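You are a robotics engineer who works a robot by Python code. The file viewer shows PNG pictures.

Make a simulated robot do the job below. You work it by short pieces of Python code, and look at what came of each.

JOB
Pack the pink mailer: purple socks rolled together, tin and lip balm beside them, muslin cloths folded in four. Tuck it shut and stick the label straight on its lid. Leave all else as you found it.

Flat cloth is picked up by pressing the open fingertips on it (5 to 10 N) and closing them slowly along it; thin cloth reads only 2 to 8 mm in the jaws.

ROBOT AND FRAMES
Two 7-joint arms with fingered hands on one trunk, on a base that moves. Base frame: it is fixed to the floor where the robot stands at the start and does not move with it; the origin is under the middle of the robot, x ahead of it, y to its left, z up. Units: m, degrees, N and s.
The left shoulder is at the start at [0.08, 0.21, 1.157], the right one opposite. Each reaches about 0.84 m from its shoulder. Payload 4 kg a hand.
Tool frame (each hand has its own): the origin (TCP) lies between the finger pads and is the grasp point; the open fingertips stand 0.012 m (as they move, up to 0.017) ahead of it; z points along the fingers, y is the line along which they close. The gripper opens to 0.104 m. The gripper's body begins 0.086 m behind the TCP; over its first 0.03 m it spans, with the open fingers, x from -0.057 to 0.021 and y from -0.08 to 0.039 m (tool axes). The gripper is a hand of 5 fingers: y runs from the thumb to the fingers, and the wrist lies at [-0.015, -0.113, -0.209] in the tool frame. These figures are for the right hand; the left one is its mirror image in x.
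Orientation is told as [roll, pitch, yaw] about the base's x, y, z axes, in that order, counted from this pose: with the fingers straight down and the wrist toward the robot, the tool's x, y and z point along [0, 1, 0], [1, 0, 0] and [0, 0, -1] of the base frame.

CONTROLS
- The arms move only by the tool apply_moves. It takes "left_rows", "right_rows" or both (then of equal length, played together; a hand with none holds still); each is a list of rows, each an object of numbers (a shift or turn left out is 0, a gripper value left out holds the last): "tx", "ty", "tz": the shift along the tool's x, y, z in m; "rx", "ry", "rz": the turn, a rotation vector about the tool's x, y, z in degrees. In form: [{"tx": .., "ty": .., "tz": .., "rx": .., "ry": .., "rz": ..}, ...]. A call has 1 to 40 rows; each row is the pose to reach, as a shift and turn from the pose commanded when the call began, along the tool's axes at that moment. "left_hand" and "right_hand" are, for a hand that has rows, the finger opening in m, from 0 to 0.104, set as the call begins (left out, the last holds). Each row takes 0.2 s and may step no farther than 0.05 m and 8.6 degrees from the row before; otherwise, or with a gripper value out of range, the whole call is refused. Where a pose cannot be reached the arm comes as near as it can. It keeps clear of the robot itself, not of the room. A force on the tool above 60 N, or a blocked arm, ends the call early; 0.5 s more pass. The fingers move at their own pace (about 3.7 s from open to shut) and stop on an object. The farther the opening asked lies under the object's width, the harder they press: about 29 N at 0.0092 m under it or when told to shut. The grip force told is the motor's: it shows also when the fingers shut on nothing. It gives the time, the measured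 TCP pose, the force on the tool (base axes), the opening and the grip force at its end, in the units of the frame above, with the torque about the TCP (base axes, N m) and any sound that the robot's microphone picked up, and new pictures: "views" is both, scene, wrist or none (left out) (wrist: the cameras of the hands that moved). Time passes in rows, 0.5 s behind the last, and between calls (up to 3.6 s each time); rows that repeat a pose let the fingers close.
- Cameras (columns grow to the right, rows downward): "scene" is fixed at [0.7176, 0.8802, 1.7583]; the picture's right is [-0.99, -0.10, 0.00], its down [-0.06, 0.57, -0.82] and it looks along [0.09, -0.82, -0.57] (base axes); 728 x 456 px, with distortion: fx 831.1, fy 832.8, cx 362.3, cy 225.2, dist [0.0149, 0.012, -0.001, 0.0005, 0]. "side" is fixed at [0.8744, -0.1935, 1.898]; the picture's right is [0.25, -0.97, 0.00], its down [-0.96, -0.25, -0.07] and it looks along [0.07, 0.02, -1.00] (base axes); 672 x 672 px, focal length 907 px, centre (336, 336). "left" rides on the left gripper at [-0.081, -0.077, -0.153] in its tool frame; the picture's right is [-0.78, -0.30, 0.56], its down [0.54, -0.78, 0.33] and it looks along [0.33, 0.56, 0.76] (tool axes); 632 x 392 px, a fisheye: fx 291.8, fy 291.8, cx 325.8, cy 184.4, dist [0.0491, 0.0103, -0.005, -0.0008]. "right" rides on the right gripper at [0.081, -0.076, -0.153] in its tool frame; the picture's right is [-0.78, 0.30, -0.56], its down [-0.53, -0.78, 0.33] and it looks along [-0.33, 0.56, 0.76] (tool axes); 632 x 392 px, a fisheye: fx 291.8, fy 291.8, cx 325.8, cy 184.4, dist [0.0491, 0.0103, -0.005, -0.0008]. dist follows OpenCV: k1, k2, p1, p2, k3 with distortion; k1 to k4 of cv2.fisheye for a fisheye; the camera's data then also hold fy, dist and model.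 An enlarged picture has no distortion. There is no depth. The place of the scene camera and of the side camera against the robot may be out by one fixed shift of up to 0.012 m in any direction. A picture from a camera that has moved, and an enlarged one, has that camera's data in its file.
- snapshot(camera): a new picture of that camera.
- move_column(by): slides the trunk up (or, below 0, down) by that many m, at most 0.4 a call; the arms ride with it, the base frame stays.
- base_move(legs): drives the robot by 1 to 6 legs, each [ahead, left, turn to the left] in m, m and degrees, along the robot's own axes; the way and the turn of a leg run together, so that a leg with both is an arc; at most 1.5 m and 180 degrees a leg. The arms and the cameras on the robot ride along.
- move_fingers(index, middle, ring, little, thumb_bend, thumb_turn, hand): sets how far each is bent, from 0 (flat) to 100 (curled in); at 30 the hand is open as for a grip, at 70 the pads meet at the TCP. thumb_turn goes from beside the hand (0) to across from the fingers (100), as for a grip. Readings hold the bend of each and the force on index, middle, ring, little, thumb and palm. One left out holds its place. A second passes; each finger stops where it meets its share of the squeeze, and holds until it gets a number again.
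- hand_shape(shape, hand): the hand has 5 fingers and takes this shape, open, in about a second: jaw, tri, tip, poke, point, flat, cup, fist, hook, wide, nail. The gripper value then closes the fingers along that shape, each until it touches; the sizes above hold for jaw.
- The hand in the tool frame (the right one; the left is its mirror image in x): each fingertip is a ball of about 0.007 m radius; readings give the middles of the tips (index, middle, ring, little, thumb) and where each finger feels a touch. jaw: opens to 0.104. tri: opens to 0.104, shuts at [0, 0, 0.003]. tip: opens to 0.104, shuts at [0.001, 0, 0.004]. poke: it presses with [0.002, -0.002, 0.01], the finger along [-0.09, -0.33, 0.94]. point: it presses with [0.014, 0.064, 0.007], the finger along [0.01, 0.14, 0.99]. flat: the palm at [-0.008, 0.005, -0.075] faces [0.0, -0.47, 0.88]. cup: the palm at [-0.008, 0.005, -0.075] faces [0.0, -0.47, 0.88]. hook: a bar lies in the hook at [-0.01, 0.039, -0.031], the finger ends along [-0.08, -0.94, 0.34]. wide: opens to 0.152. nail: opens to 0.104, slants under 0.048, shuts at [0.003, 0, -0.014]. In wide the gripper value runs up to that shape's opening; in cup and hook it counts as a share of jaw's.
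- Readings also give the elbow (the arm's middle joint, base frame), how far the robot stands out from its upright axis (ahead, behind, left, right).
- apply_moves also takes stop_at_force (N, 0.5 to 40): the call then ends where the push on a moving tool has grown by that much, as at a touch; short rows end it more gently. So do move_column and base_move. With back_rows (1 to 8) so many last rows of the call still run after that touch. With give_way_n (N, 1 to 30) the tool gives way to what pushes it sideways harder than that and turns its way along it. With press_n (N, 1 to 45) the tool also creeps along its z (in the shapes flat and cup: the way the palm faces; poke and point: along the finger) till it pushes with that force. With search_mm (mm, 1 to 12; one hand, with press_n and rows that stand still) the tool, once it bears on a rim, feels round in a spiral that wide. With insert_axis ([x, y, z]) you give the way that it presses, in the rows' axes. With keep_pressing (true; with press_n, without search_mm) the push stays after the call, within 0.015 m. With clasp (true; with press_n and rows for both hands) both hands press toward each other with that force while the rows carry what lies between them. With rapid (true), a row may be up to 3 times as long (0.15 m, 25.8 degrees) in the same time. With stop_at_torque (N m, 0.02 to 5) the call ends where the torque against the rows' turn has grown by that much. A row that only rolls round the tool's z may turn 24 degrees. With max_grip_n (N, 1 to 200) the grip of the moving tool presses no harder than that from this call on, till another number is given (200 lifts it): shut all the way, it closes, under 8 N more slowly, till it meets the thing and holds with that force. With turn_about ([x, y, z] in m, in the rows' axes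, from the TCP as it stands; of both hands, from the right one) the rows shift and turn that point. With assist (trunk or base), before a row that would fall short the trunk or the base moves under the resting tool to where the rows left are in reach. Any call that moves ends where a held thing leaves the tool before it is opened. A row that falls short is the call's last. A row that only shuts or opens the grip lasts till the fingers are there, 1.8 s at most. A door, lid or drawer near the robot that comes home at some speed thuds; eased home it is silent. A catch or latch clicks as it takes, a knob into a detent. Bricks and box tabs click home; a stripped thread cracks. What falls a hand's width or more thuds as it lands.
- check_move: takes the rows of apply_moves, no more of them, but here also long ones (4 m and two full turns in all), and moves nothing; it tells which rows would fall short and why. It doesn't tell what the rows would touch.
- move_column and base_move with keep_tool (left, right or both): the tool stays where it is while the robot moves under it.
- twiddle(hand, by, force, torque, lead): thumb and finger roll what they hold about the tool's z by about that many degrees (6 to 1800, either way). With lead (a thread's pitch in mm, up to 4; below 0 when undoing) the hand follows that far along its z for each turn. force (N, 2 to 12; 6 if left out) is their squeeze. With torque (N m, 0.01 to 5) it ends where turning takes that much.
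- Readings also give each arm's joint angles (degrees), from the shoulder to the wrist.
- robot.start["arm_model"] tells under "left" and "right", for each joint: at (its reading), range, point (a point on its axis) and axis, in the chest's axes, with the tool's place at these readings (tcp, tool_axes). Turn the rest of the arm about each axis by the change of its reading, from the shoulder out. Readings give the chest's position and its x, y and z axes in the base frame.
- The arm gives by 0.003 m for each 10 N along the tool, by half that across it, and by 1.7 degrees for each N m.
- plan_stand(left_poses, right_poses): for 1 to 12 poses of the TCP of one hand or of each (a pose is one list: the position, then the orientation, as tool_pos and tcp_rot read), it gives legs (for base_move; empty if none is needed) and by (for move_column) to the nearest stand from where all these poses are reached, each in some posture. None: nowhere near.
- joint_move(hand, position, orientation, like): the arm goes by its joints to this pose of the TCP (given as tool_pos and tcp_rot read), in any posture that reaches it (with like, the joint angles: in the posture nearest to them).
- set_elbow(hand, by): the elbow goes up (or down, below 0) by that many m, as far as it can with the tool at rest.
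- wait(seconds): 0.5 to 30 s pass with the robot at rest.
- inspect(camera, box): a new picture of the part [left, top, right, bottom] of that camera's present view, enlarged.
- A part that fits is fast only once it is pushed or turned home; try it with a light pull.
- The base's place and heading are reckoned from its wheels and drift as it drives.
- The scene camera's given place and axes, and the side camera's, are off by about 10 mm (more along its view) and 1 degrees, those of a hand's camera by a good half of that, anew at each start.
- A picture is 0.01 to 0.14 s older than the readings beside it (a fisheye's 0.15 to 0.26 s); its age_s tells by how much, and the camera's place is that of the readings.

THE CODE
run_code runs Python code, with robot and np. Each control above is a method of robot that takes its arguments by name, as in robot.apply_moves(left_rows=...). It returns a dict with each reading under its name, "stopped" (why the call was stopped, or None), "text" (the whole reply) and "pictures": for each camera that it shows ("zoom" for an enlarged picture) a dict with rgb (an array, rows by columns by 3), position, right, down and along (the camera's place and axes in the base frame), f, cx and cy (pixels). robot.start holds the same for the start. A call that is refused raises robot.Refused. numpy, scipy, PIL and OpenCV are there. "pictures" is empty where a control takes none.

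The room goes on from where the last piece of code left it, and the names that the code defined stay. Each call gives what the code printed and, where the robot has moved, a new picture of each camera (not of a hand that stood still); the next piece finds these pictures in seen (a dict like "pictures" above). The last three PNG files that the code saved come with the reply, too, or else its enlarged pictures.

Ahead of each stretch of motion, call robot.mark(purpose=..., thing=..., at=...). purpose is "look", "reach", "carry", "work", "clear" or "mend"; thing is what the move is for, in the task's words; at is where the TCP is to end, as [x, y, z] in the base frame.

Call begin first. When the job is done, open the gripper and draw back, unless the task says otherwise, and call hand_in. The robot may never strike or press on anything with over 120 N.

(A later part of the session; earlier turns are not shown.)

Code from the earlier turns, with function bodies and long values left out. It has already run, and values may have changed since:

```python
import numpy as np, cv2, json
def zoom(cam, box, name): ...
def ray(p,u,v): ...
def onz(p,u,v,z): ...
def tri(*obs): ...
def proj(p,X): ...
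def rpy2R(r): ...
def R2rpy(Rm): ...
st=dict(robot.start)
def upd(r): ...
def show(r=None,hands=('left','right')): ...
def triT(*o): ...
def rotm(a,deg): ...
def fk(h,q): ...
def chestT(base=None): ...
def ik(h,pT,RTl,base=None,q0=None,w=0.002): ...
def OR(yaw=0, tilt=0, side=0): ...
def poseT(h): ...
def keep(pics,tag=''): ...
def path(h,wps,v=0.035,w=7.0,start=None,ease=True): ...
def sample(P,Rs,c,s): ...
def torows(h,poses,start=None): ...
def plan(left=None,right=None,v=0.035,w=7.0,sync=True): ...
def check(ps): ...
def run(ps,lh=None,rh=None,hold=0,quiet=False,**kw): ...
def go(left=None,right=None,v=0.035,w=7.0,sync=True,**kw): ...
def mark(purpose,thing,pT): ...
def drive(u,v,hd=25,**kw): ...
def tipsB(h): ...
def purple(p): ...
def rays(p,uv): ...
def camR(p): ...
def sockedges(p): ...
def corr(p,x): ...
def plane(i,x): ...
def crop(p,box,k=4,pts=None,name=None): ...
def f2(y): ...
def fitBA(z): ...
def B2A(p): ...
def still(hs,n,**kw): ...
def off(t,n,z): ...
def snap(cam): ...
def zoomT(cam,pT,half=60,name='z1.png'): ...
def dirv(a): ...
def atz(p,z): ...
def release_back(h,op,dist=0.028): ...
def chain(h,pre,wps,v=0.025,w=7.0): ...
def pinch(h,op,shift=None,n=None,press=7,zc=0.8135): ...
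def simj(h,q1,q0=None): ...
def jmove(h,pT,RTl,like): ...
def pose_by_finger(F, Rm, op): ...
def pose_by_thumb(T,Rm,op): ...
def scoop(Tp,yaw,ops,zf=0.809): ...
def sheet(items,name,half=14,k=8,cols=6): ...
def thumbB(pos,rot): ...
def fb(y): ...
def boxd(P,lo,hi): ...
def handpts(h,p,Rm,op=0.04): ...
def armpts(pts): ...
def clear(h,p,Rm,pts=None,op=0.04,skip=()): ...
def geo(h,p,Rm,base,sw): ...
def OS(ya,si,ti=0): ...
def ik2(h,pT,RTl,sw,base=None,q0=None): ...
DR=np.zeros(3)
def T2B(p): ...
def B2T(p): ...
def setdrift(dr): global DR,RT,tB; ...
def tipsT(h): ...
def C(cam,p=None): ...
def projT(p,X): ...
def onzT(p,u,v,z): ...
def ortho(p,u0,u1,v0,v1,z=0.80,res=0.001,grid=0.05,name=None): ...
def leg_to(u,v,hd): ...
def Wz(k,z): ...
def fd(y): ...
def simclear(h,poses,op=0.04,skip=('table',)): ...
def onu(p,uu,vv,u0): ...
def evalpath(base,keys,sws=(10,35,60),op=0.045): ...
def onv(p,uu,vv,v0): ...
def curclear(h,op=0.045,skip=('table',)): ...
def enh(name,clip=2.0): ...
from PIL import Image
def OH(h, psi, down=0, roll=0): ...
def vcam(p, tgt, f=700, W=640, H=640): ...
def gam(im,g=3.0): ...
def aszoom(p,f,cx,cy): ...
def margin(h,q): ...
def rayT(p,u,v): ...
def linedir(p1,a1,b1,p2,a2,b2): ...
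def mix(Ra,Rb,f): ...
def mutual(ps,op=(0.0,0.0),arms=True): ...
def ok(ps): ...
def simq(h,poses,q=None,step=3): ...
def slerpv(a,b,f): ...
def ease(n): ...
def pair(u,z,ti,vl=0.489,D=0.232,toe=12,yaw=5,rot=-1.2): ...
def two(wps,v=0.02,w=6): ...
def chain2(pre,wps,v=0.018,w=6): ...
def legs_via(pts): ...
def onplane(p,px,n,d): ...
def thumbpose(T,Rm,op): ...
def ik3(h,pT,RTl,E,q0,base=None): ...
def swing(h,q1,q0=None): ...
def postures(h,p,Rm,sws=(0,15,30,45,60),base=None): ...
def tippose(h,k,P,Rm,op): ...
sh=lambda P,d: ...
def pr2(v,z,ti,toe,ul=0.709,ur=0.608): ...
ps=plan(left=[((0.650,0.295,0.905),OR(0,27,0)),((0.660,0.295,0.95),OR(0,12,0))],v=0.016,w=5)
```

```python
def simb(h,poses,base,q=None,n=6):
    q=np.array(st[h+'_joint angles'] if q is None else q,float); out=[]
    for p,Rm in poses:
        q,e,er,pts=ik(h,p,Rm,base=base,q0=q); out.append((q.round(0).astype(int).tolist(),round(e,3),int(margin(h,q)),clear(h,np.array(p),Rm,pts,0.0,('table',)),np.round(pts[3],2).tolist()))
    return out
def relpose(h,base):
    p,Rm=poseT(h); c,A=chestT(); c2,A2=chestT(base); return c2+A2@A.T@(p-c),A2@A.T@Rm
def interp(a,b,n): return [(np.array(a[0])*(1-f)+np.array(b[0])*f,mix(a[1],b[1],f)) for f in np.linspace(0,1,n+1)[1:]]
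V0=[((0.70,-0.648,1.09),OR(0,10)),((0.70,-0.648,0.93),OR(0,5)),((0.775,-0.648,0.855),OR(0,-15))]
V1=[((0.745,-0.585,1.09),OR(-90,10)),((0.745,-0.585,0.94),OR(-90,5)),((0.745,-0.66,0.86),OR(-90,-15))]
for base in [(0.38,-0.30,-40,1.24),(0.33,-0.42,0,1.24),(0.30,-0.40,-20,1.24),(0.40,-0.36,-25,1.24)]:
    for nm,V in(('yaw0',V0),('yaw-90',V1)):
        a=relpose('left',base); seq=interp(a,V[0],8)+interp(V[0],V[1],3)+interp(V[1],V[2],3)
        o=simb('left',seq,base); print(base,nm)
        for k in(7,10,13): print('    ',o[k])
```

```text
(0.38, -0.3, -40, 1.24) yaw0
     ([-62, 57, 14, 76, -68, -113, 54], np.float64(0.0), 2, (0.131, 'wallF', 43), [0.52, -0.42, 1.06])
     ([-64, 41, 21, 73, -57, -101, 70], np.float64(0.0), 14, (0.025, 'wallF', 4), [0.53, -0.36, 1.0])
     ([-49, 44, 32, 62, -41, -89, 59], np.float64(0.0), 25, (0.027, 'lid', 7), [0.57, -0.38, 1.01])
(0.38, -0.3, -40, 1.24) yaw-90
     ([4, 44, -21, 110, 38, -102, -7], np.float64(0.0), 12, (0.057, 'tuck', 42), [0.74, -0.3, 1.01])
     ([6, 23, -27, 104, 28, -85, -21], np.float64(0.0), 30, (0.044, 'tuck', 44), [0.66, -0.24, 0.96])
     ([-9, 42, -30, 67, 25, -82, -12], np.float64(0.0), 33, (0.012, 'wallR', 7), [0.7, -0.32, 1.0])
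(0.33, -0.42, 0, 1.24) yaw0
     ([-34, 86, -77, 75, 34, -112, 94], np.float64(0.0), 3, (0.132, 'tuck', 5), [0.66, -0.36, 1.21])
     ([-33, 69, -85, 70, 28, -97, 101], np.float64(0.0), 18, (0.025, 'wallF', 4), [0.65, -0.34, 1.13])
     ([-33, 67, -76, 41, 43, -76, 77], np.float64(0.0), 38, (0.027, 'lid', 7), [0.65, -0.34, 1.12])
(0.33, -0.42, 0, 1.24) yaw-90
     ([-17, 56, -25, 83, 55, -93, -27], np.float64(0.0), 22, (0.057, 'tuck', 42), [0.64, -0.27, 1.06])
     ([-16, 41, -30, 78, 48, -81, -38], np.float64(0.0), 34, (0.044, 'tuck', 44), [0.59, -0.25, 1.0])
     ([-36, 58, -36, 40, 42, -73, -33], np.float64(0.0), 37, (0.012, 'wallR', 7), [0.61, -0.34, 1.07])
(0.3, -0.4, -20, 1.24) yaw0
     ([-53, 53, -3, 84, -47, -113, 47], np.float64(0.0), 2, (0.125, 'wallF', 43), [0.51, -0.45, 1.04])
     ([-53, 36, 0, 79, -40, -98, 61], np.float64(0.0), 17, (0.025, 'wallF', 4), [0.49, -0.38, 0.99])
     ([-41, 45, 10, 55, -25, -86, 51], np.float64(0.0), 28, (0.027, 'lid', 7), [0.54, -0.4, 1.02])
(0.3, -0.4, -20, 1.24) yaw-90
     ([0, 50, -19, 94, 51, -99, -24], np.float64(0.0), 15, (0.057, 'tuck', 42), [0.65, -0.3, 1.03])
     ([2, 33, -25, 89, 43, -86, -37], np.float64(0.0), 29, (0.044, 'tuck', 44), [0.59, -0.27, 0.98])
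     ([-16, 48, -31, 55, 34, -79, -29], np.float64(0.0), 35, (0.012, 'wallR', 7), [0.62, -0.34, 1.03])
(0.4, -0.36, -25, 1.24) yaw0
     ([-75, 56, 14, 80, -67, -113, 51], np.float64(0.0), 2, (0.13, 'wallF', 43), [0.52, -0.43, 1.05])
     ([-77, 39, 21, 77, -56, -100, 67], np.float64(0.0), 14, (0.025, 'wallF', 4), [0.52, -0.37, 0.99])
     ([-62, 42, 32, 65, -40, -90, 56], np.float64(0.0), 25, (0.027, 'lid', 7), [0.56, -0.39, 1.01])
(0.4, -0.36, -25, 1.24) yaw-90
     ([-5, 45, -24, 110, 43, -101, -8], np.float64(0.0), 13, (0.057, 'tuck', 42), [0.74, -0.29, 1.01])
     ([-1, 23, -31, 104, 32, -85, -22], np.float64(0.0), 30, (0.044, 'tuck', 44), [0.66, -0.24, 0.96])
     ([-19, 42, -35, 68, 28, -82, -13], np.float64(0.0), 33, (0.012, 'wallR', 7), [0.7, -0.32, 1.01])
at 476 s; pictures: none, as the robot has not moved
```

```python
BS=(0.33,-0.27,-35,1.24)
def frombase(p,Rm,b_from,b_to=None):
    c,A=chestT(b_from); c2,A2=chestT(b_to); return c2+A2@A.T@(np.array(p)-c),A2@A.T@Rm
def drivesim(rel,bs_list,q,ops=(0,0.02)):
    # rel: {h:(p,R)} given at bs_list[-1]
    for b in bs_list:
        o=[]
        for h,op in zip(('left','right'),ops):
            p,Rm=frombase(*rel[h],bs_list[-1],b); qq,e,er,pts=ik(h,p,Rm,base=b,q0=q[h]); o.append((np.round(p,2).tolist(),clear(h,p,Rm,pts,op,())))
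        print(np.round(b,2),o)
def arcpts(b0,b1,n=5):
    d=np.array(b1[:2])-np.array(b0[:2]); dth=np.radians(b1[2]-b0[2]); out=[]
    for f in np.linspace(0,1,n+1):
        k=f*np.sinc(f*dth/2/np.pi)/np.sinc(dth/2/np.pi); a=(f-1)*dth/2
        dd=k*np.array([np.cos(a)*d[0]-np.sin(a)*d[1],np.sin(a)*d[0]+np.cos(a)*d[1]])
        out.append((b0[0]+dd[0],b0[1]+dd[1],b0[2]+f*(b1[2]-b0[2]),b1[3]))
    return out
LP=(np.array([0.745,-0.60,1.10]),OR(-90,8)); RP=(np.array([0.47,-0.76,1.10]),OR(-5,22))
qL=simb('left',interp(relpose('left',BS),LP,8),BS); qR=simb('right',interp(relpose('right',BS),RP,6),BS)
print(qL[-1],qR[-1])
drivesim({'left':LP,'right':RP},arcpts((0.029,-0.016,-0.5,1.24),BS),{'left':qL[-1][0],'right':qR[-1][0]})
for V in (V0,V1):
    o=simb('left',interp(LP,V[0],6)+interp(V[0],V[1],3)+interp(V[1],V[2],3),BS,qL[-1][0]); print(o[5],o[8],o[11],sep='\n')
```

```text
([-3, 55, -21, 88, 40, -95, -13], np.float64(0.0), 19, (0.06, 'tuck', 8), [0.71, -0.28, 1.05]) ([53, 33, -1, 118, 68, -113, -31], np.float64(0.0), 2, (0.105, 'counter', 43), [0.28, -0.63, 0.98])
[ 0.03 -0.02 -0.5   1.24] [([0.56, -0.05, 1.1], (0.29, 'table', 4)), ([0.42, -0.34, 1.1], (0.272, 'wallF', 2))]
[ 0.1  -0.05 -7.4   1.24] [([0.62, -0.15, 1.1], (0.239, 'table', 43)), ([0.45, -0.42, 1.1], (0.246, 'wallF', 2))]
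[  0.17  -0.1  -14.3    1.24] [([0.67, -0.26, 1.1], (0.149, 'wingL', 6)), ([0.47, -0.5, 1.1], (0.234, 'wallF', 1))]
[  0.23  -0.15 -21.2    1.24] [([0.71, -0.37, 1.1], (0.098, 'wingL', 6)), ([0.48, -0.59, 1.1], (0.221, 'counter', 43))]
[  0.28  -0.21 -28.1    1.24] [([0.73, -0.48, 1.1], (0.07, 'tuck', 8)), ([0.48, -0.68, 1.1], (0.163, 'counter', 43))]
[  0.33  -0.27 -35.     1.24] [([0.74, -0.6, 1.1], (0.06, 'tuck', 8)), ([0.47, -0.76, 1.1], (0.105, 'counter', 43))]
([-46, 64, -8, 62, -44, -113, 63], np.float64(0.0), 2, (0.132, 'tuck', 5), [0.56, -0.4, 1.09])
([-46, 49, -5, 57, -39, -99, 76], np.float64(0.0), 16, (0.025, 'wallF', 4), [0.55, -0.35, 1.03])
([-34, 55, 6, 38, -25, -84, 66], np.float64(0.0), 31, (0.027, 'lid', 7), [0.6, -0.36, 1.05])
([-1, 51, -20, 92, 40, -94, -14], np.float64(0.0), 20, (0.057, 'tuck', 42), [0.7, -0.27, 1.04])
([1, 35, -25, 86, 34, -79, -24], np.float64(0.0), 35, (0.044, 'tuck', 44), [0.65, -0.22, 0.98])
([-17, 55, -29, 42, 31, -73, -20], np.float64(0.0), 40, (0.012, 'wallR', 7), [0.67, -0.32, 1.05])
at 476 s; pictures: none, as the robot has not moved
```

```python
RP=(np.array([0.47,-0.75,1.085]),OR(-12,32))
print(simb('right',interp(relpose('right',BS),RP,6),BS)[-1])
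mark('carry','orange muslin cloth',LP[0])
r=upd(robot.move_column(by=round(1.24-st['chest position'][2],3))); show(r)
ps=plan(left=[frombase(*LP,BS)],right=[frombase(*RP,BS)],v=0.025,w=5)
print(len(ps['left']),min(mutual(ps,(0,0.022))))
if ok(ps):
    run(ps)
    r=upd(robot.base_move(legs=legs_via([(BS[0],BS[1],25+BS[2])]))); show(r)
```

```text
([54, 18, 4, 125, 69, -102, -37], np.float64(0.0), 12, (0.159, 'counter', 4), [0.28, -0.56, 0.95])
t 478.7 stopped: None
  left T [0.6601 0.2951 1.1492] rot [0.0, -12.0, 25.5] F [-1.4, -1.0, -0.5] open 0.0 grip 14.3 ff [0.1, 0.0, 0.0, 0.0, 0.0, 0.0] elbowT [0.3435 0.2993 1.076 ] q [23.9, 60.8, -10.2, 85.2, 19.4, -95.5, -2.9]
  right T [ 0.5301 -0.2287  1.12  ] rot [-0.2, -21.9, 60.1] F [-0.1, -0.7, 0.5] open 0.0223 grip 0.0 ff [0.0, 0.1, 0.0, 0.0, 0.0, 0.0] elbowT [ 0.2551 -0.331   1.002 ] q [34.2, 41.4, -13.2, 111.4, 54.9, -98.5, -20.2]
  base T [ 0.0291 -0.0161] 24.6 chest z 1.2396
16 (0.265, 5, 0)
t 483.5 stopped: None
  left T [ 0.5604 -0.0514  1.0986] rot [0.0, -7.8, -30.7] F [-1.3, -0.3, -1.1] open 0.0 grip 13.8 ff [0.0, 0.0, 0.0, 0.1, 0.0, 0.0] elbowT [0.3471 0.1871 1.052 ] q [-3.4, 55.0, -19.9, 88.8, 39.5, -96.0, -13.2]
  right T [ 0.419  -0.3303  1.0837] rot [0.0, -32.1, 47.8] F [1.2, 1.4, 0.6] open 0.0223 grip 0.0 ff [0.0, 0.0, 0.0, 0.0, 0.1, 0.1] elbowT [ 0.1497 -0.2826  0.948 ] q [54.6, 18.0, 3.3, 125.7, 69.8, -102.3, -37.1]
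  base T [ 0.0291 -0.0161] 24.6 chest z 1.2397
    ["left joints allow a turn about the tool's z of: [100.0, -160.0]", "right joints allow a turn about the tool's z of: [80.0, -190.0]"]
t 487.1 stopped: None
  left T [ 0.7414 -0.603   1.0981] rot [0.0, -7.7, -65.3] F [-1.4, -0.2, 0.4] open 0.0 grip 13.7 ff [0.0, 0.0, 0.0, 0.0, 0.0, 0.0] elbowT [ 0.7009 -0.2852  1.052 ] q [-3.4, 55.0, -19.9, 88.7, 39.5, -96.0, -13.2]
  right T [ 0.4674 -0.7516  1.0829] rot [0.0, -32.1, 13.2] F [0.7, -1.0, 1.4] open 0.0223 grip 0.0 ff [0.1, 0.0, 0.0, 0.0, 0.0, 0.0] elbowT [ 0.2718 -0.5587  0.948 ] q [54.5, 17.8, 3.2, 125.8, 69.7, -102.1, -37.2]
  base T [ 0.329  -0.2699] -10.2 chest z 1.2397
at 488 s; pictures: scene, right, left, side
```

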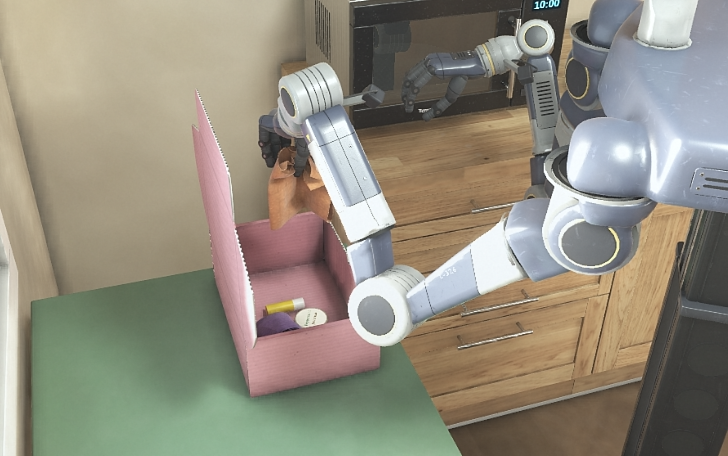

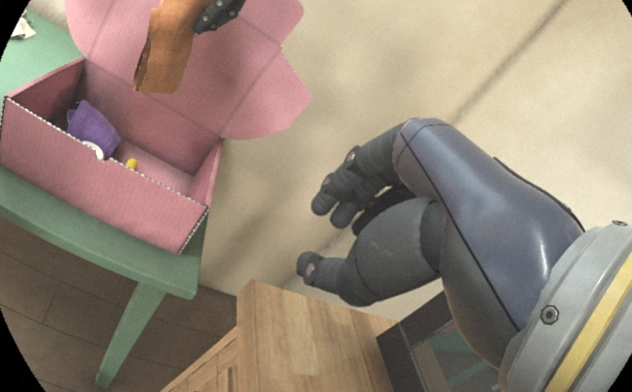

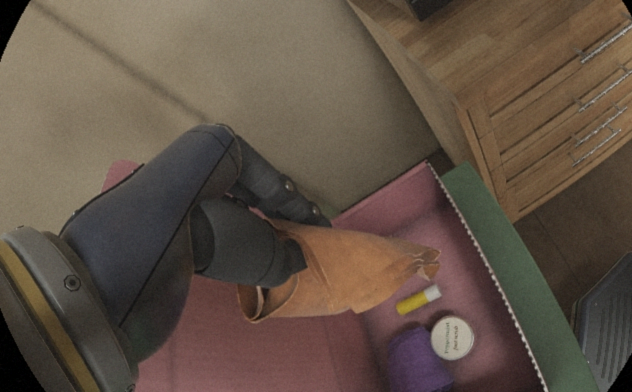

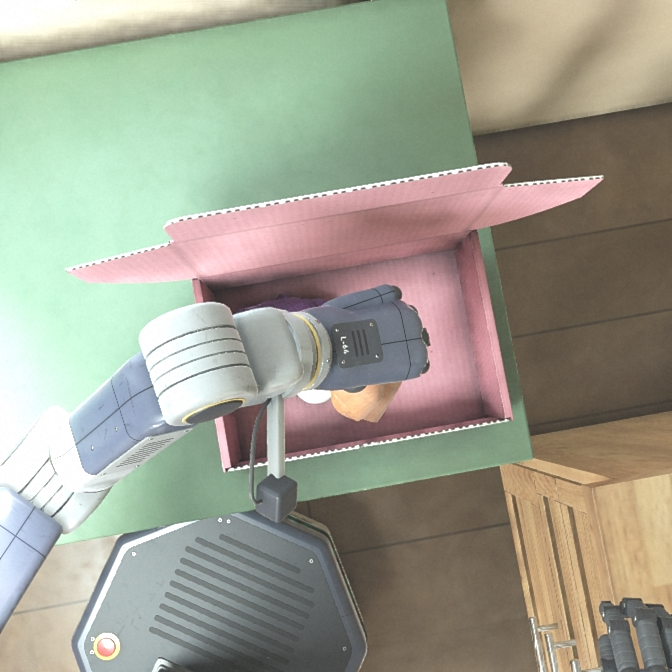

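```python
BOX=np.array([[0.6567,-0.4147,.921],[0.6514,-0.730,.921],[0.8674,-0.4188,.921],[0.8607,-0.7354,.921]])
zs=zoomT('scene',(0.745,-0.59,1.03),62,'z1.png')
zr=zoomT('right',(0.745,-0.59,1.03),70,'z2.png')
pl=snap('left'); pr=snap('right')
a=crop(pl,(300,130,560,392),3,pts=projT(pl,BOX)); b=crop(pr,(0,30,260,292),3,pts=projT(pr,BOX))
Image.fromarray(np.hstack([a,b])).save('a.png'); print(projT(pl,BOX),projT(pr,BOX))
```

```text
[[562.9991 411.0548]
 [431.5924 158.9048]
 [365.1052 466.6941]
 [308.5424 235.4569]] [[  0.4759  93.2266]
 [204.9831 205.1964]
 [ 79.8425  54.3872]
 [221.2478 137.5181]]
at 496 s; pictures: z1.png, z2.png, a.png
```

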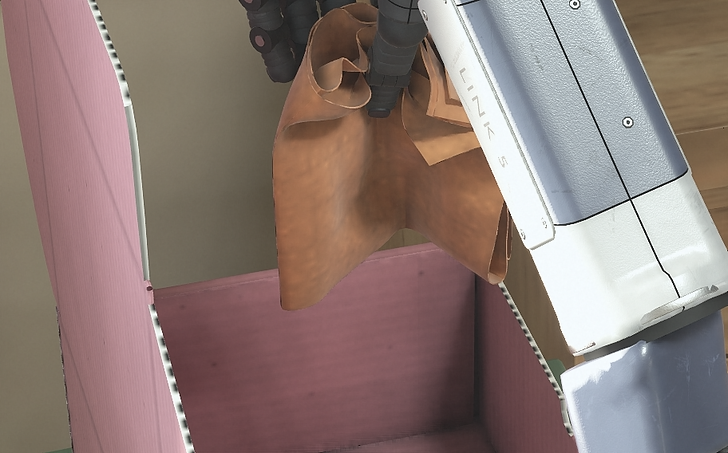

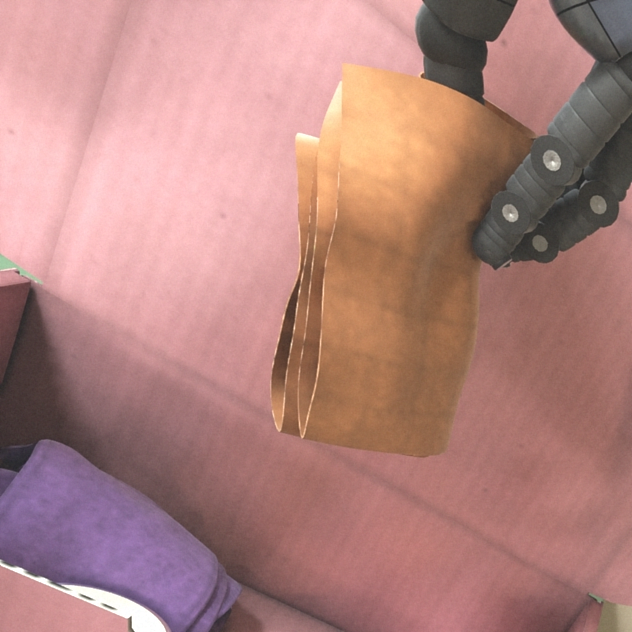

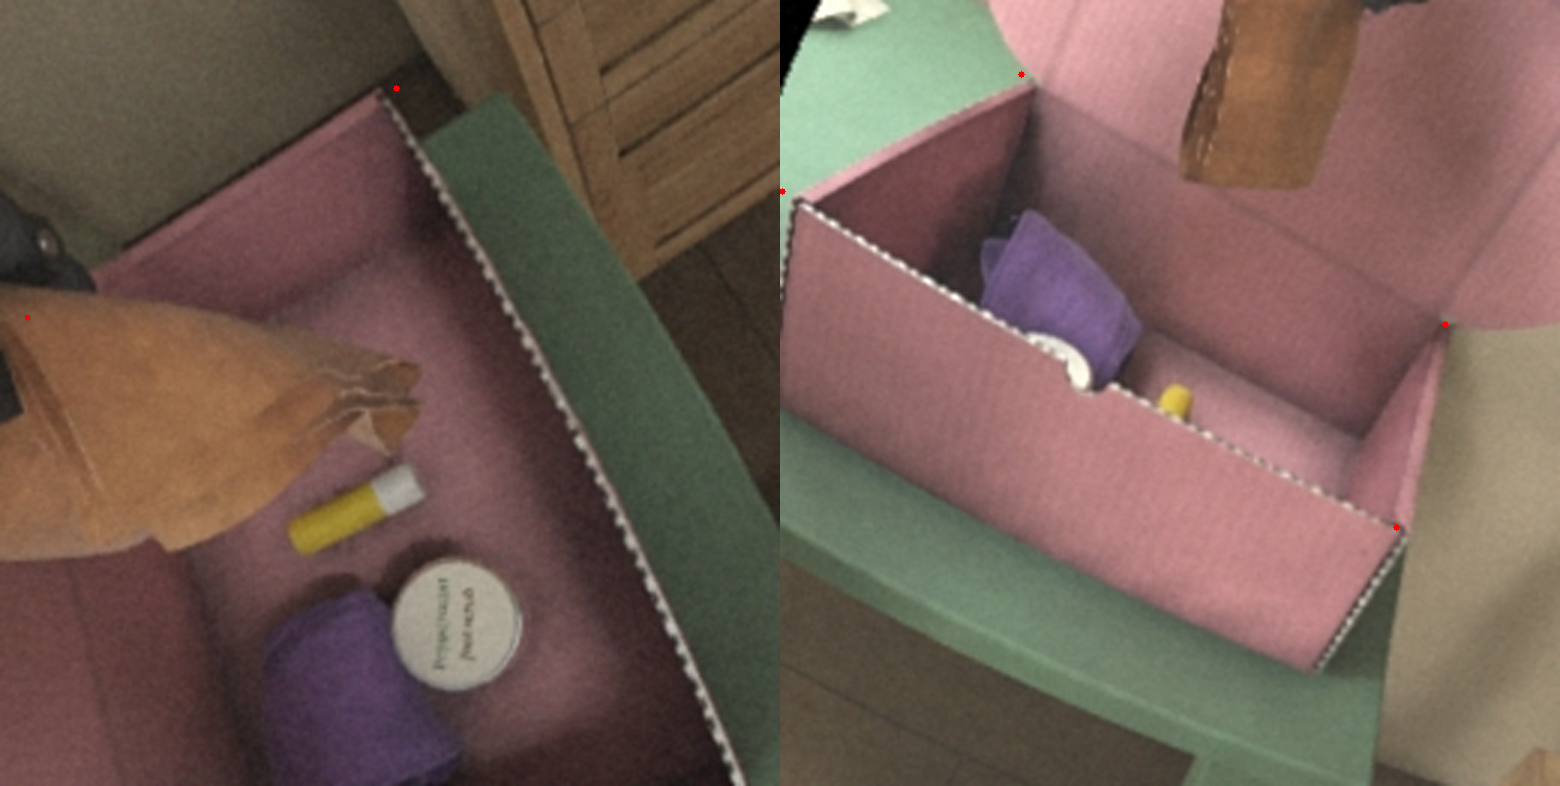

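```python
for nm,p,px,k in [('L FR',pl,(426.5,159.7),1),('R FL',pr,(5.4,96.7),0),('R FR',pr,(207.7,207.4),1),('R BL',pr,(84,58.4),2),('R BR',pr,(223.7,139.4),3)]:
    print(nm,(onzT(p,*px,0.921)-BOX[k]).round(4))
print('FR tri',triT((pl,426.5,159.7),(pr,207.7,207.4)))
for nm,a,b in [('near bottom',(497,285),(290,435)),('ridge bottom',(408,228),(438,455)),('near top bottomlayer',(428,165),(297,134)),('near top toplayer',(470,125),(343,65))]:
    X,e=triT((zs,*a),(zr,*b)); print(nm,X.round(3),e,(X-poseT('left')[0]).round(3))
print('far bottom',onplane(zs,(288,308),np.array([0,0,1.]),0.985), onplane(zs,(288,308),np.array([0,1.,0]),-0.54))
print('thumb',tipsT('left')[4],projT(zs,tipsT('left')[4]),projT(zr,tipsT('left')[0]))
```

```text
L FR [ 0.0061 -0.0035  0.    ]
R FL [-0.0008 -0.0096  0.    ]
R FR [-0.0019 -0.0044  0.    ]
R BL [-0.0057 -0.0132  0.    ]
R BR [-0.0019 -0.0058  0.    ]
FR tri (array([ 0.6574, -0.7371,  0.9151]), [0.0006, 0.0006])
near bottom [ 0.69  -0.579  0.998] [0.0038, 0.0038] [-0.052  0.024 -0.1  ]
ridge bottom [ 0.719 -0.622  1.009] [0.0047, 0.0047] [-0.022 -0.019 -0.089]
near top bottomlayer [ 0.729 -0.541  1.088] [0.0001, 0.0001] [-0.013  0.062 -0.01 ]
near top toplayer [ 0.713 -0.544  1.113] [0.0088, 0.0088] [-0.028  0.059  0.015]
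far bottom [ 0.7785 -0.6037  0.985 ] [ 0.7924 -0.54    1.0302]
thumb [ 0.7449 -0.5957  1.094 ] [[355.8936  96.3689]] [[490.9841 253.0454]]
at 496 s; pictures: none, as the robot has not moved
```

```python
setdrift(DR+np.array([0.002,-0.006,0])); show()
VC=-0.648
W1=[((0.735,-0.63,1.05),OR(-45,4)),((0.72,VC,0.98),OR(-8,-4)),((0.715,VC,0.925),OR(-1,-12))]
W2=[((0.722,VC,0.903),OR(-1,-16)),((0.75,VC,0.878),OR(-1,-20)),((0.775,VC,0.853),OR(-1,-18)),((0.79,VC,0.835),OR(-1,-13))]
ps=plan(left=W1+W2,v=0.02,w=6); print(len(ps['left']))
c,A=chestT()
for cz in(1.24,1.28):
    b=(c[0],c[1],-35.2,cz); o=simb('left',ps['left'],b)
    for x in o[::3]+[o[-1]]: print(cz,x)
print(check(ps)); print(min(mutual(ps,(0,0.022))))
```

```text
t 487.1 stopped: None
  left T [ 0.7394 -0.597   1.0981] rot [0.0, -7.7, -65.3] F [-1.4, -0.2, 0.4] open 0.0 grip 13.7 ff [0.0, 0.0, 0.0, 0.0, 0.0, 0.0] elbowT [ 0.6989 -0.2792  1.052 ] q [-3.4, 55.0, -19.9, 88.7, 39.5, -96.0, -13.2]
  right T [ 0.4654 -0.7456  1.0829] rot [0.0, -32.1, 13.2] F [0.7, -1.0, 1.4] open 0.0223 grip 0.0 ff [0.1, 0.0, 0.0, 0.0, 0.0, 0.0] elbowT [ 0.2699 -0.5527  0.948 ] q [54.5, 17.8, 3.2, 125.8, 69.7, -102.1, -37.2]
  base T [ 0.327  -0.2639] -10.2 chest z 1.2397
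24
1.24 ([-4, 55, -21, 88, 37, -95, -11], np.float64(0.0), 20, (0.065, 'tuck', 8), [0.7, -0.28, 1.05])
1.24 ([-8, 52, -24, 90, 21, -94, 7], np.float64(0.0), 21, (0.066, 'lid', 6), [0.68, -0.29, 1.04])
1.24 ([-14, 52, -27, 87, 7, -96, 25], np.float64(0.0), 19, (0.068, 'lid', 6), [0.67, -0.3, 1.04])
1.24 ([-20, 53, -28, 80, -4, -99, 43], np.float64(0.0), 15, (0.077, 'lid', 6), [0.65, -0.32, 1.05])
1.24 ([-26, 55, -27, 68, -9, -103, 60], np.float64(0.0), 12, (0.085, 'wallF', 4), [0.63, -0.34, 1.05])
1.24 ([-30, 56, -23, 57, -9, -103, 72], np.float64(0.0), 12, (0.05, 'wallF', 4), [0.62, -0.35, 1.06])
1.24 ([-29, 55, -18, 47, -5, -96, 74], np.float64(0.0), 19, (0.046, 'wallF', 9), [0.62, -0.35, 1.05])
1.24 ([-26, 58, -17, 35, -3, -85, 70], np.float64(0.0), 29, (0.027, 'lid', 7), [0.64, -0.35, 1.06])
1.24 ([-26, 57, -19, 31, -7, -79, 73], np.float64(0.0), 29, (0.015, 'lid', 7), [0.63, -0.35, 1.06])
1.28 ([-3, 49, -22, 89, 35, -90, -13], np.float64(0.0), 24, (0.065, 'tuck', 8), [0.68, -0.26, 1.07])
1.28 ([-8, 46, -25, 90, 19, -89, 6], np.float64(0.0), 26, (0.066, 'lid', 6), [0.67, -0.27, 1.06])
1.28 ([-14, 46, -27, 87, 4, -90, 25], np.float64(0.0), 24, (0.068, 'lid', 6), [0.65, -0.29, 1.06])
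1.28 ([-21, 48, -27, 79, -6, -94, 43], np.float64(0.0), 20, (0.077, 'lid', 6), [0.64, -0.31, 1.06])
1.28 ([-27, 50, -25, 67, -12, -98, 61], np.float64(0.0), 17, (0.085, 'wallF', 4), [0.62, -0.33, 1.08])
1.28 ([-31, 52, -21, 55, -11, -97, 74], np.float64(0.0), 17, (0.05, 'wallF', 4), [0.61, -0.34, 1.08])
1.28 ([-30, 53, -17, 43, -6, -90, 75], np.float64(0.0), 25, (0.046, 'wallF', 9), [0.61, -0.34, 1.09])
1.28 ([-27, 57, -16, 28, -5, -78, 71], np.float64(0.0), 25, (0.027, 'lid', 7), [0.63, -0.35, 1.1])
1.28 ([-28, 57, -18, 22, -8, -71, 75], np.float64(0.0), 20, (0.015, 'lid', 7), [0.63, -0.35, 1.1])
every row is in reach
left fingertips at the last pose, as now bent (base frame): [[0.995, -0.267, 0.831], [0.988, -0.253, 0.83], [0.98, -0.239, 0.834], [0.977, -0.223, 0.847], [0.982, -0.264, 0.834]]
(0.128, 14, 5)
at 501 s; pictures: scene, side
```

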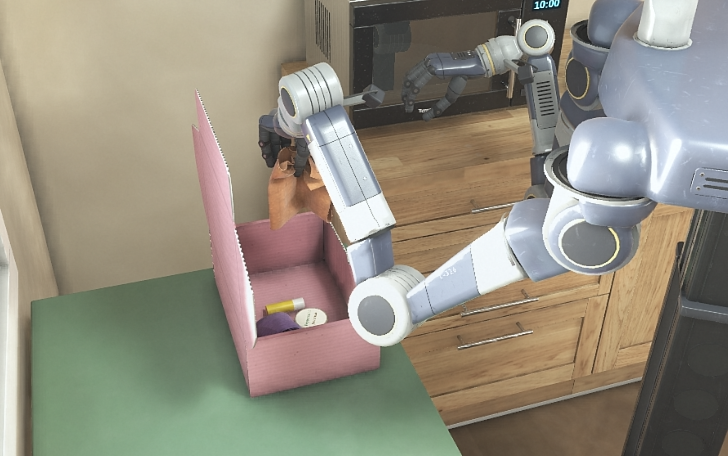

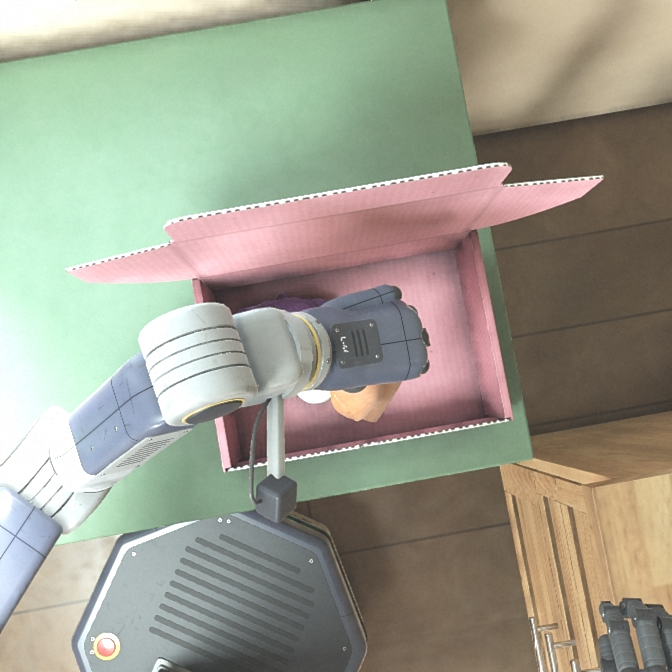

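```python
ps=plan(left=W1,v=0.02,w=6)
mark('carry','orange muslin cloth',W2[-1][0])
run(ps)
zs=zoomT('scene',(0.73,-0.65,0.87),62,'z1.png')
zl=zoomT('left',(0.71,-0.65,0.85),110,'z2.png')
zt=zoomT('side',(0.73,-0.65,0.85),110,'z3.png')
```

```text
t 506.4 stopped: None
  left T [ 0.7152 -0.6475  0.9255] rot [0.1, 11.7, 24.0] F [-2.2, 0.5, -0.2] open 0.0 grip 14.7 ff [0.1, 0.1, 0.1, 0.1, 0.0, 0.1] elbowT [ 0.6125 -0.348   1.051 ] q [-30.7, 54.7, -19.2, 54.1, -9.3, -101.1, 74.9]
  base T [ 0.327  -0.2639] -10.2 chest z 1.2397
    ["left joints allow a turn about the tool's z of: [150.0, -40.0]"]
at 507 s; pictures: scene, left, side, z1.png, z2.png, z3.png
```

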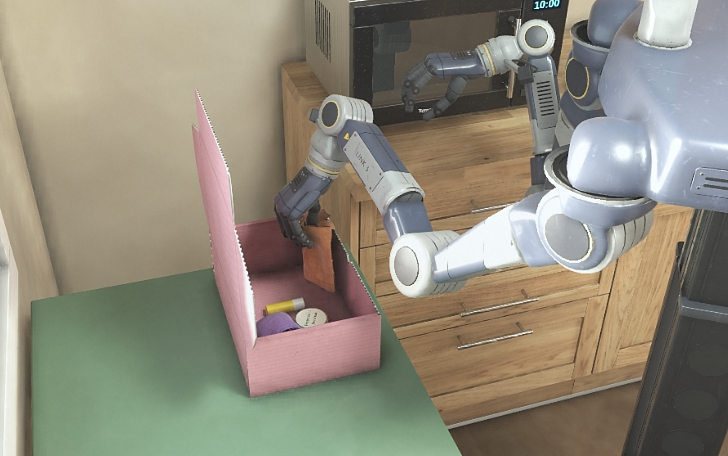

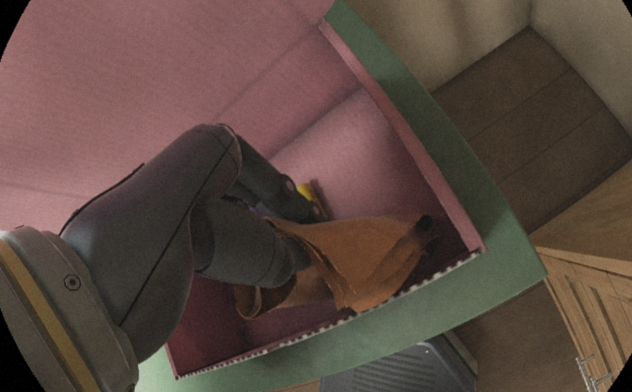

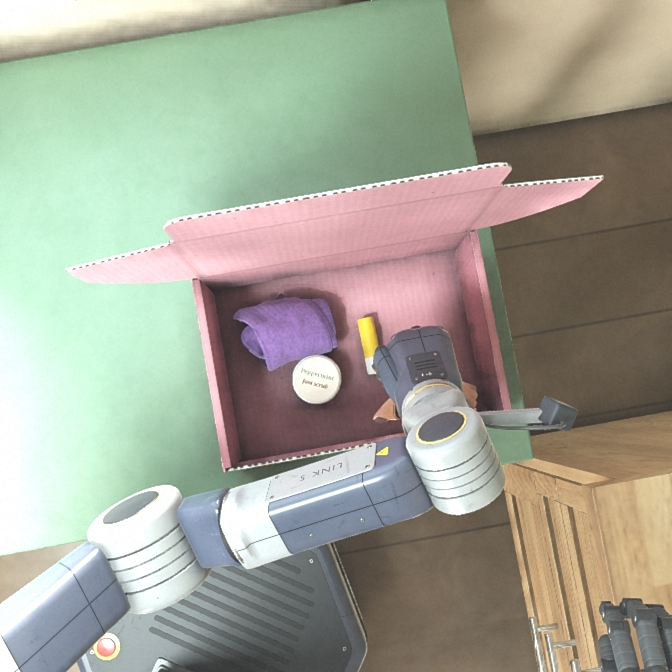

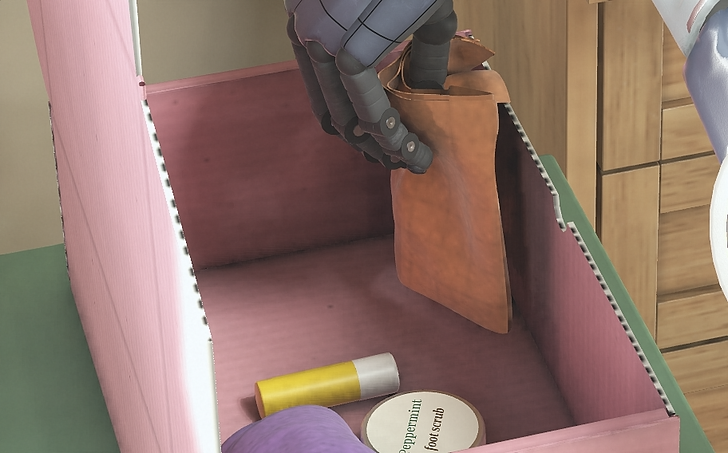

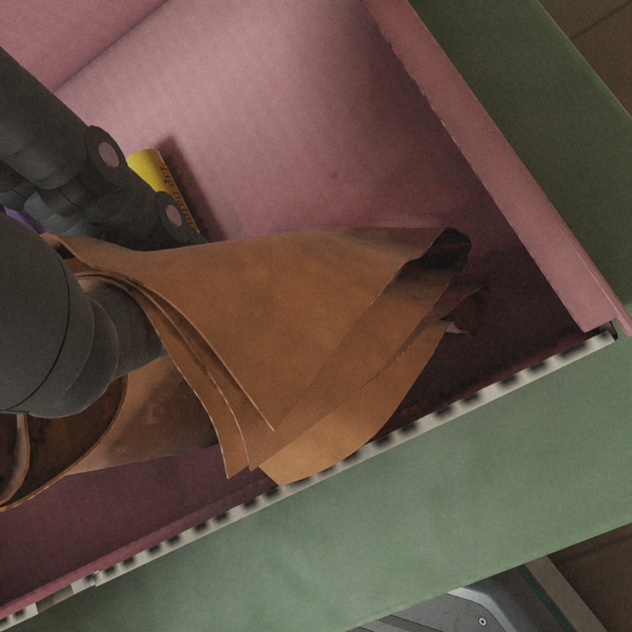

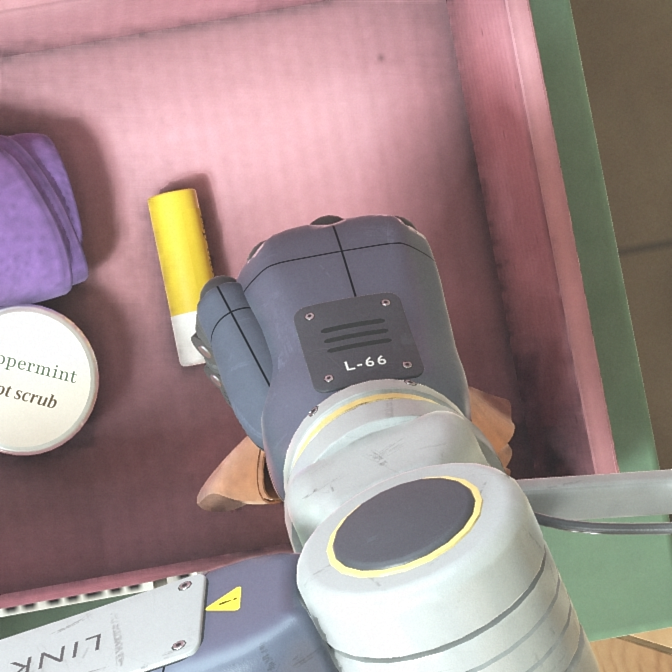

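```python
print('left bottom',triT((zs,508,332),(zt,198,500)))
print('ridge',onplane(zs,(402,283),np.array([0,1.,0]),-0.648), 'right bottom',triT((zl,468,245),(zt,512,403)), onzT(zt,512,403,0.825))
print('tips in scene zoom',projT(zs,tipsT('left')).round(0),'\nbox in scene',projT(zs,BOX).round(0),'\nbox in side',projT(zt,BOX).round(0),'\nbox in left',projT(zl,BOX).round(0))
print('balm',triT((zs,395,372),(zt,192,362)))
```

```text
left bottom (array([ 0.6786, -0.5868,  0.8396]), [0.0008, 0.0008])
ridge [ 0.7133 -0.648   0.8326] right bottom (array([ 0.6922, -0.7087,  0.858 ]), [0.0009, 0.0009]) [ 0.6926 -0.7145  0.825 ]
tips in scene zoom [[386. 135.]
 [395. 158.]
 [409. 165.]
 [408. 162.]
 [412. 135.]] 
box in scene [[678. 416.]
 [470.  26.]
 [189. 518.]
 [ 56.  95.]] 
box in side [[-261.  662.]
 [ 623.  505.]
 [-357.   73.]
 [ 518.  -75.]] 
box in left [[-265.  764.]
 [ 633.  350.]
 [-341.  229.]
 [ 198. -287.]]
balm (array([ 0.7321, -0.5959,  0.8216]), [0.0002, 0.0002])
at 507 s; pictures: none, as the robot has not moved
```

```python
W2=[((0.716,VC,0.900),OR(-1,-17)),((0.742,VC,0.880),OR(-1,-23)),((0.763,VC,0.855),OR(-1,-24)),((0.775,VC,0.833),OR(-1,-21))]
ps=plan(left=W2,v=0.013,w=5); print(len(ps['left']),simq('left',ps['left']),simclear('left',ps['left'],0.0))
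if ok(ps) and simclear('left',ps['left'],0.0)[0]>0.008:
    run(ps)
    zs=zoomT('scene',(0.75,-0.65,0.87),62,'z1.png')
    zl=zoomT('left',(0.74,-0.65,0.82),110,'z2.png')
```

```text
10 [[-31, 55, -19, 52, -8, -100, 75], [-28, 56, -15, 44, -3, -94, 71], [-26, 59, -13, 33, -1, -87, 68], [-26, 59, -14, 28, -3, -80, 69], [-26, 59, -14, 28, -3, -80, 69]] (0.019, 'lid', 7)
t 509.6 stopped: None
  left T [ 0.7749 -0.6482  0.8328] rot [-0.1, 21.6, 24.3] F [-2.4, -0.1, 1.2] open 0.0 grip 13.5 ff [0.0, 0.0, 0.0, 0.1, 0.1, 0.0] elbowT [ 0.6344 -0.3506  1.067 ] q [-25.8, 58.6, -13.5, 29.1, -2.8, -80.9, 68.4]
  base T [ 0.327  -0.2639] -10.2 chest z 1.2397
    ["left joints allow a turn about the tool's z of: [100.0, -10.0]"]
at 510 s; pictures: scene, left, side, z1.png, z2.png
```

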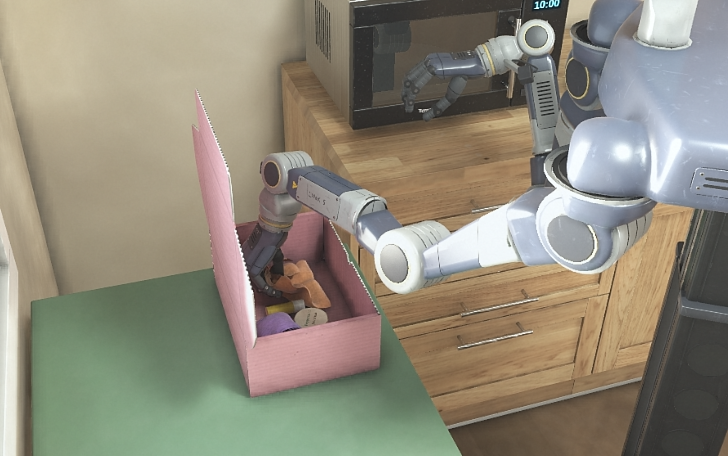

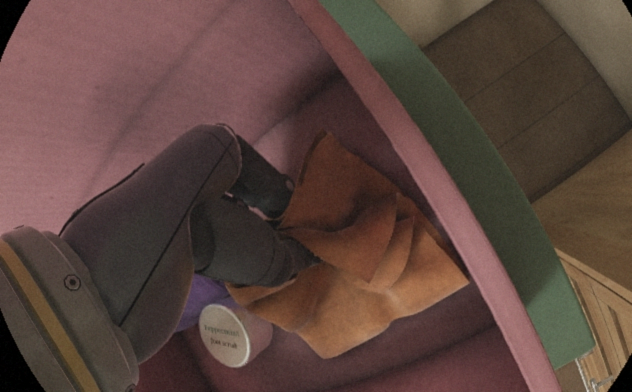

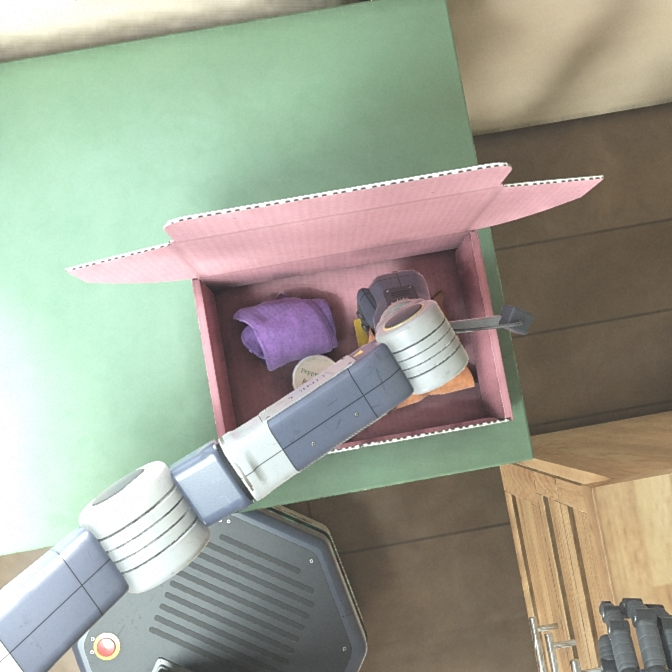

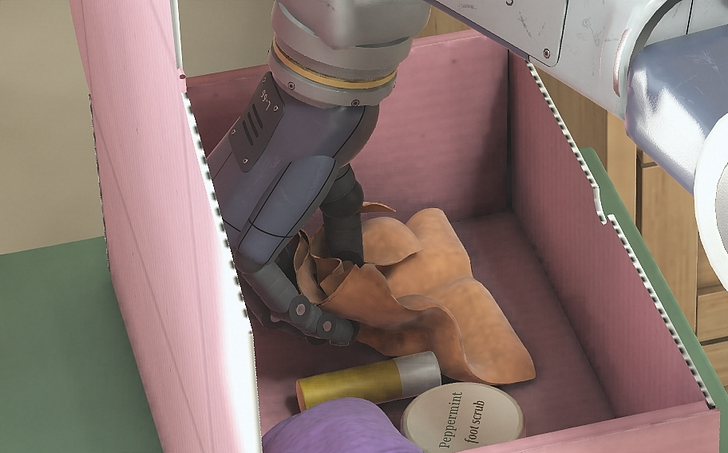

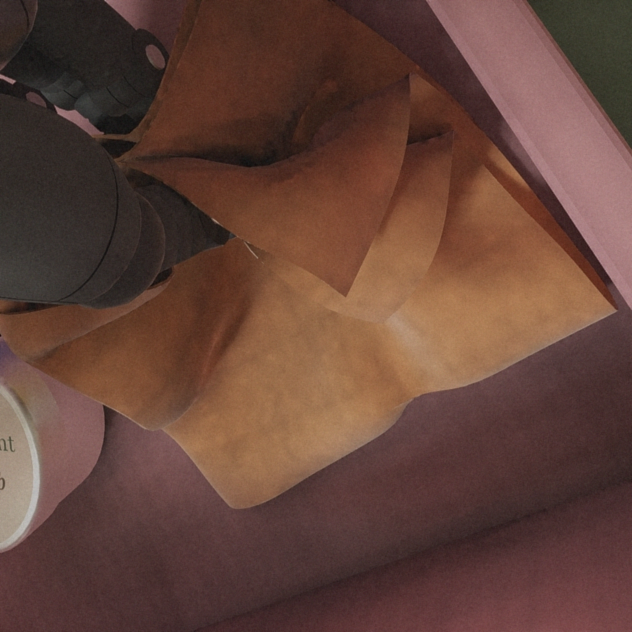

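```python
zl=C('left',zoom('left',[240,110,480,350],'z2.png')); Image.fromarray(gam(zl['rgb'],0.6)).save('z2.png')
zs=zoomT('scene',(0.76,-0.66,0.83),36,'z1.png'); Image.fromarray(gam(zs['rgb'],0.8)).save('z1.png')
zt=zoomT('side',(0.76,-0.68,0.82),70,'z3.png')
```

```text
at 510 s; pictures: z2.png, z1.png, z3.png
```

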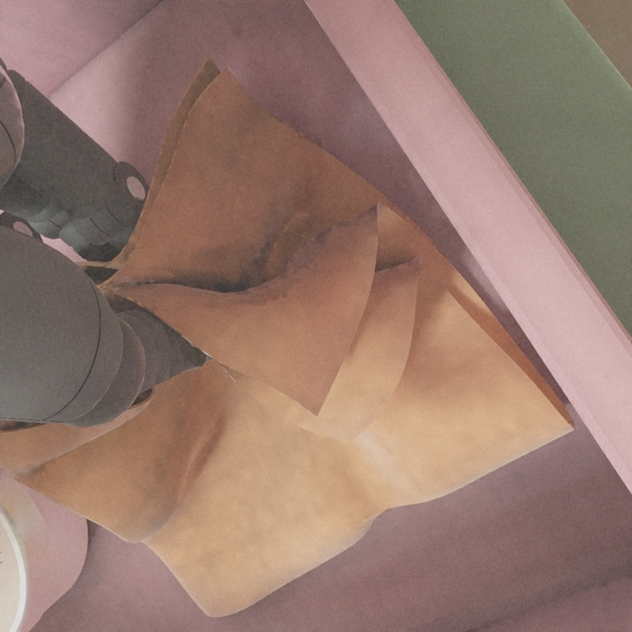

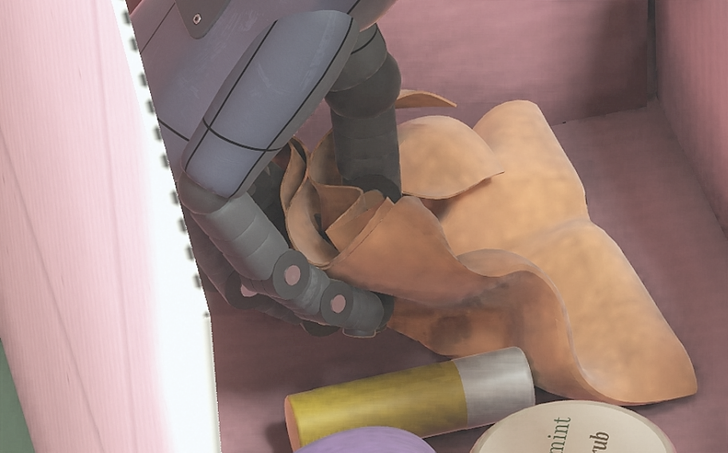

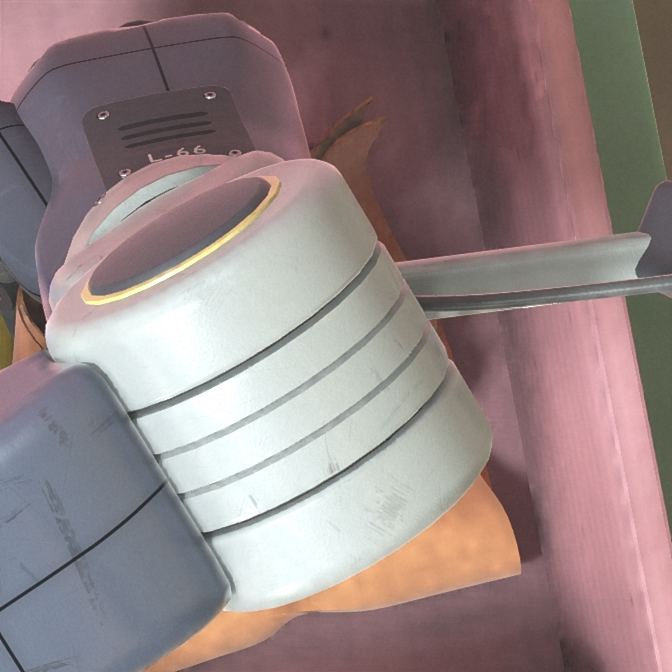

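```python
p0,R_=poseT('left'); n=14
seq=[(p0+(np.array([0.789,VC,0.830])-p0)*f,mix(R_,OR(-1,2),min(1,f*1.15))) for f in ease(n)]
ops=np.minimum(0.078,0.028*0.2*np.arange(1,n+1))
print([clear('left',p,Rm,None,o,('table',))[0] for (p,Rm),o in zip(seq,ops)])
ps={'left':seq}
if ok(ps):
    mark('clear','orange muslin cloth',(0.789,VC,0.83))
    run(ps,lh=0.078,hold=1)
    zl=C('left',zoom('left',[240,110,480,350],'z2.png')); Image.fromarray(gam(zl['rgb'],0.6)).save('z2.png')
    zs=zoomT('scene',(0.77,-0.66,0.83),42,'z1.png'); Image.fromarray(gam(zs['rgb'],0.8)).save('z1.png')
```

```text
[0.02, 0.021, 0.023, 0.025, 0.027, 0.028, 0.027, 0.026, 0.025, 0.023, 0.022, 0.021, 0.018, 0.016]
t 512.8 stopped: None
  left T [ 0.7885 -0.6475  0.83  ] rot [-0.1, -2.2, 24.3] F [-1.3, -0.2, 0.1] open 0.0799 grip 0.2 ff [0.0, 0.1, 0.0, 0.0, 0.0, 0.0] elbowT [ 0.6156 -0.3318  1.035 ] q [-28.7, 50.4, -24.5, 38.7, -20.3, -79.7, 83.1]
  base T [ 0.327  -0.2639] -10.2 chest z 1.2397
    ["left joints allow a turn about the tool's z of: [130.0, -20.0]"]
at 513 s; pictures: scene, left, side, z2.png, z1.png
```

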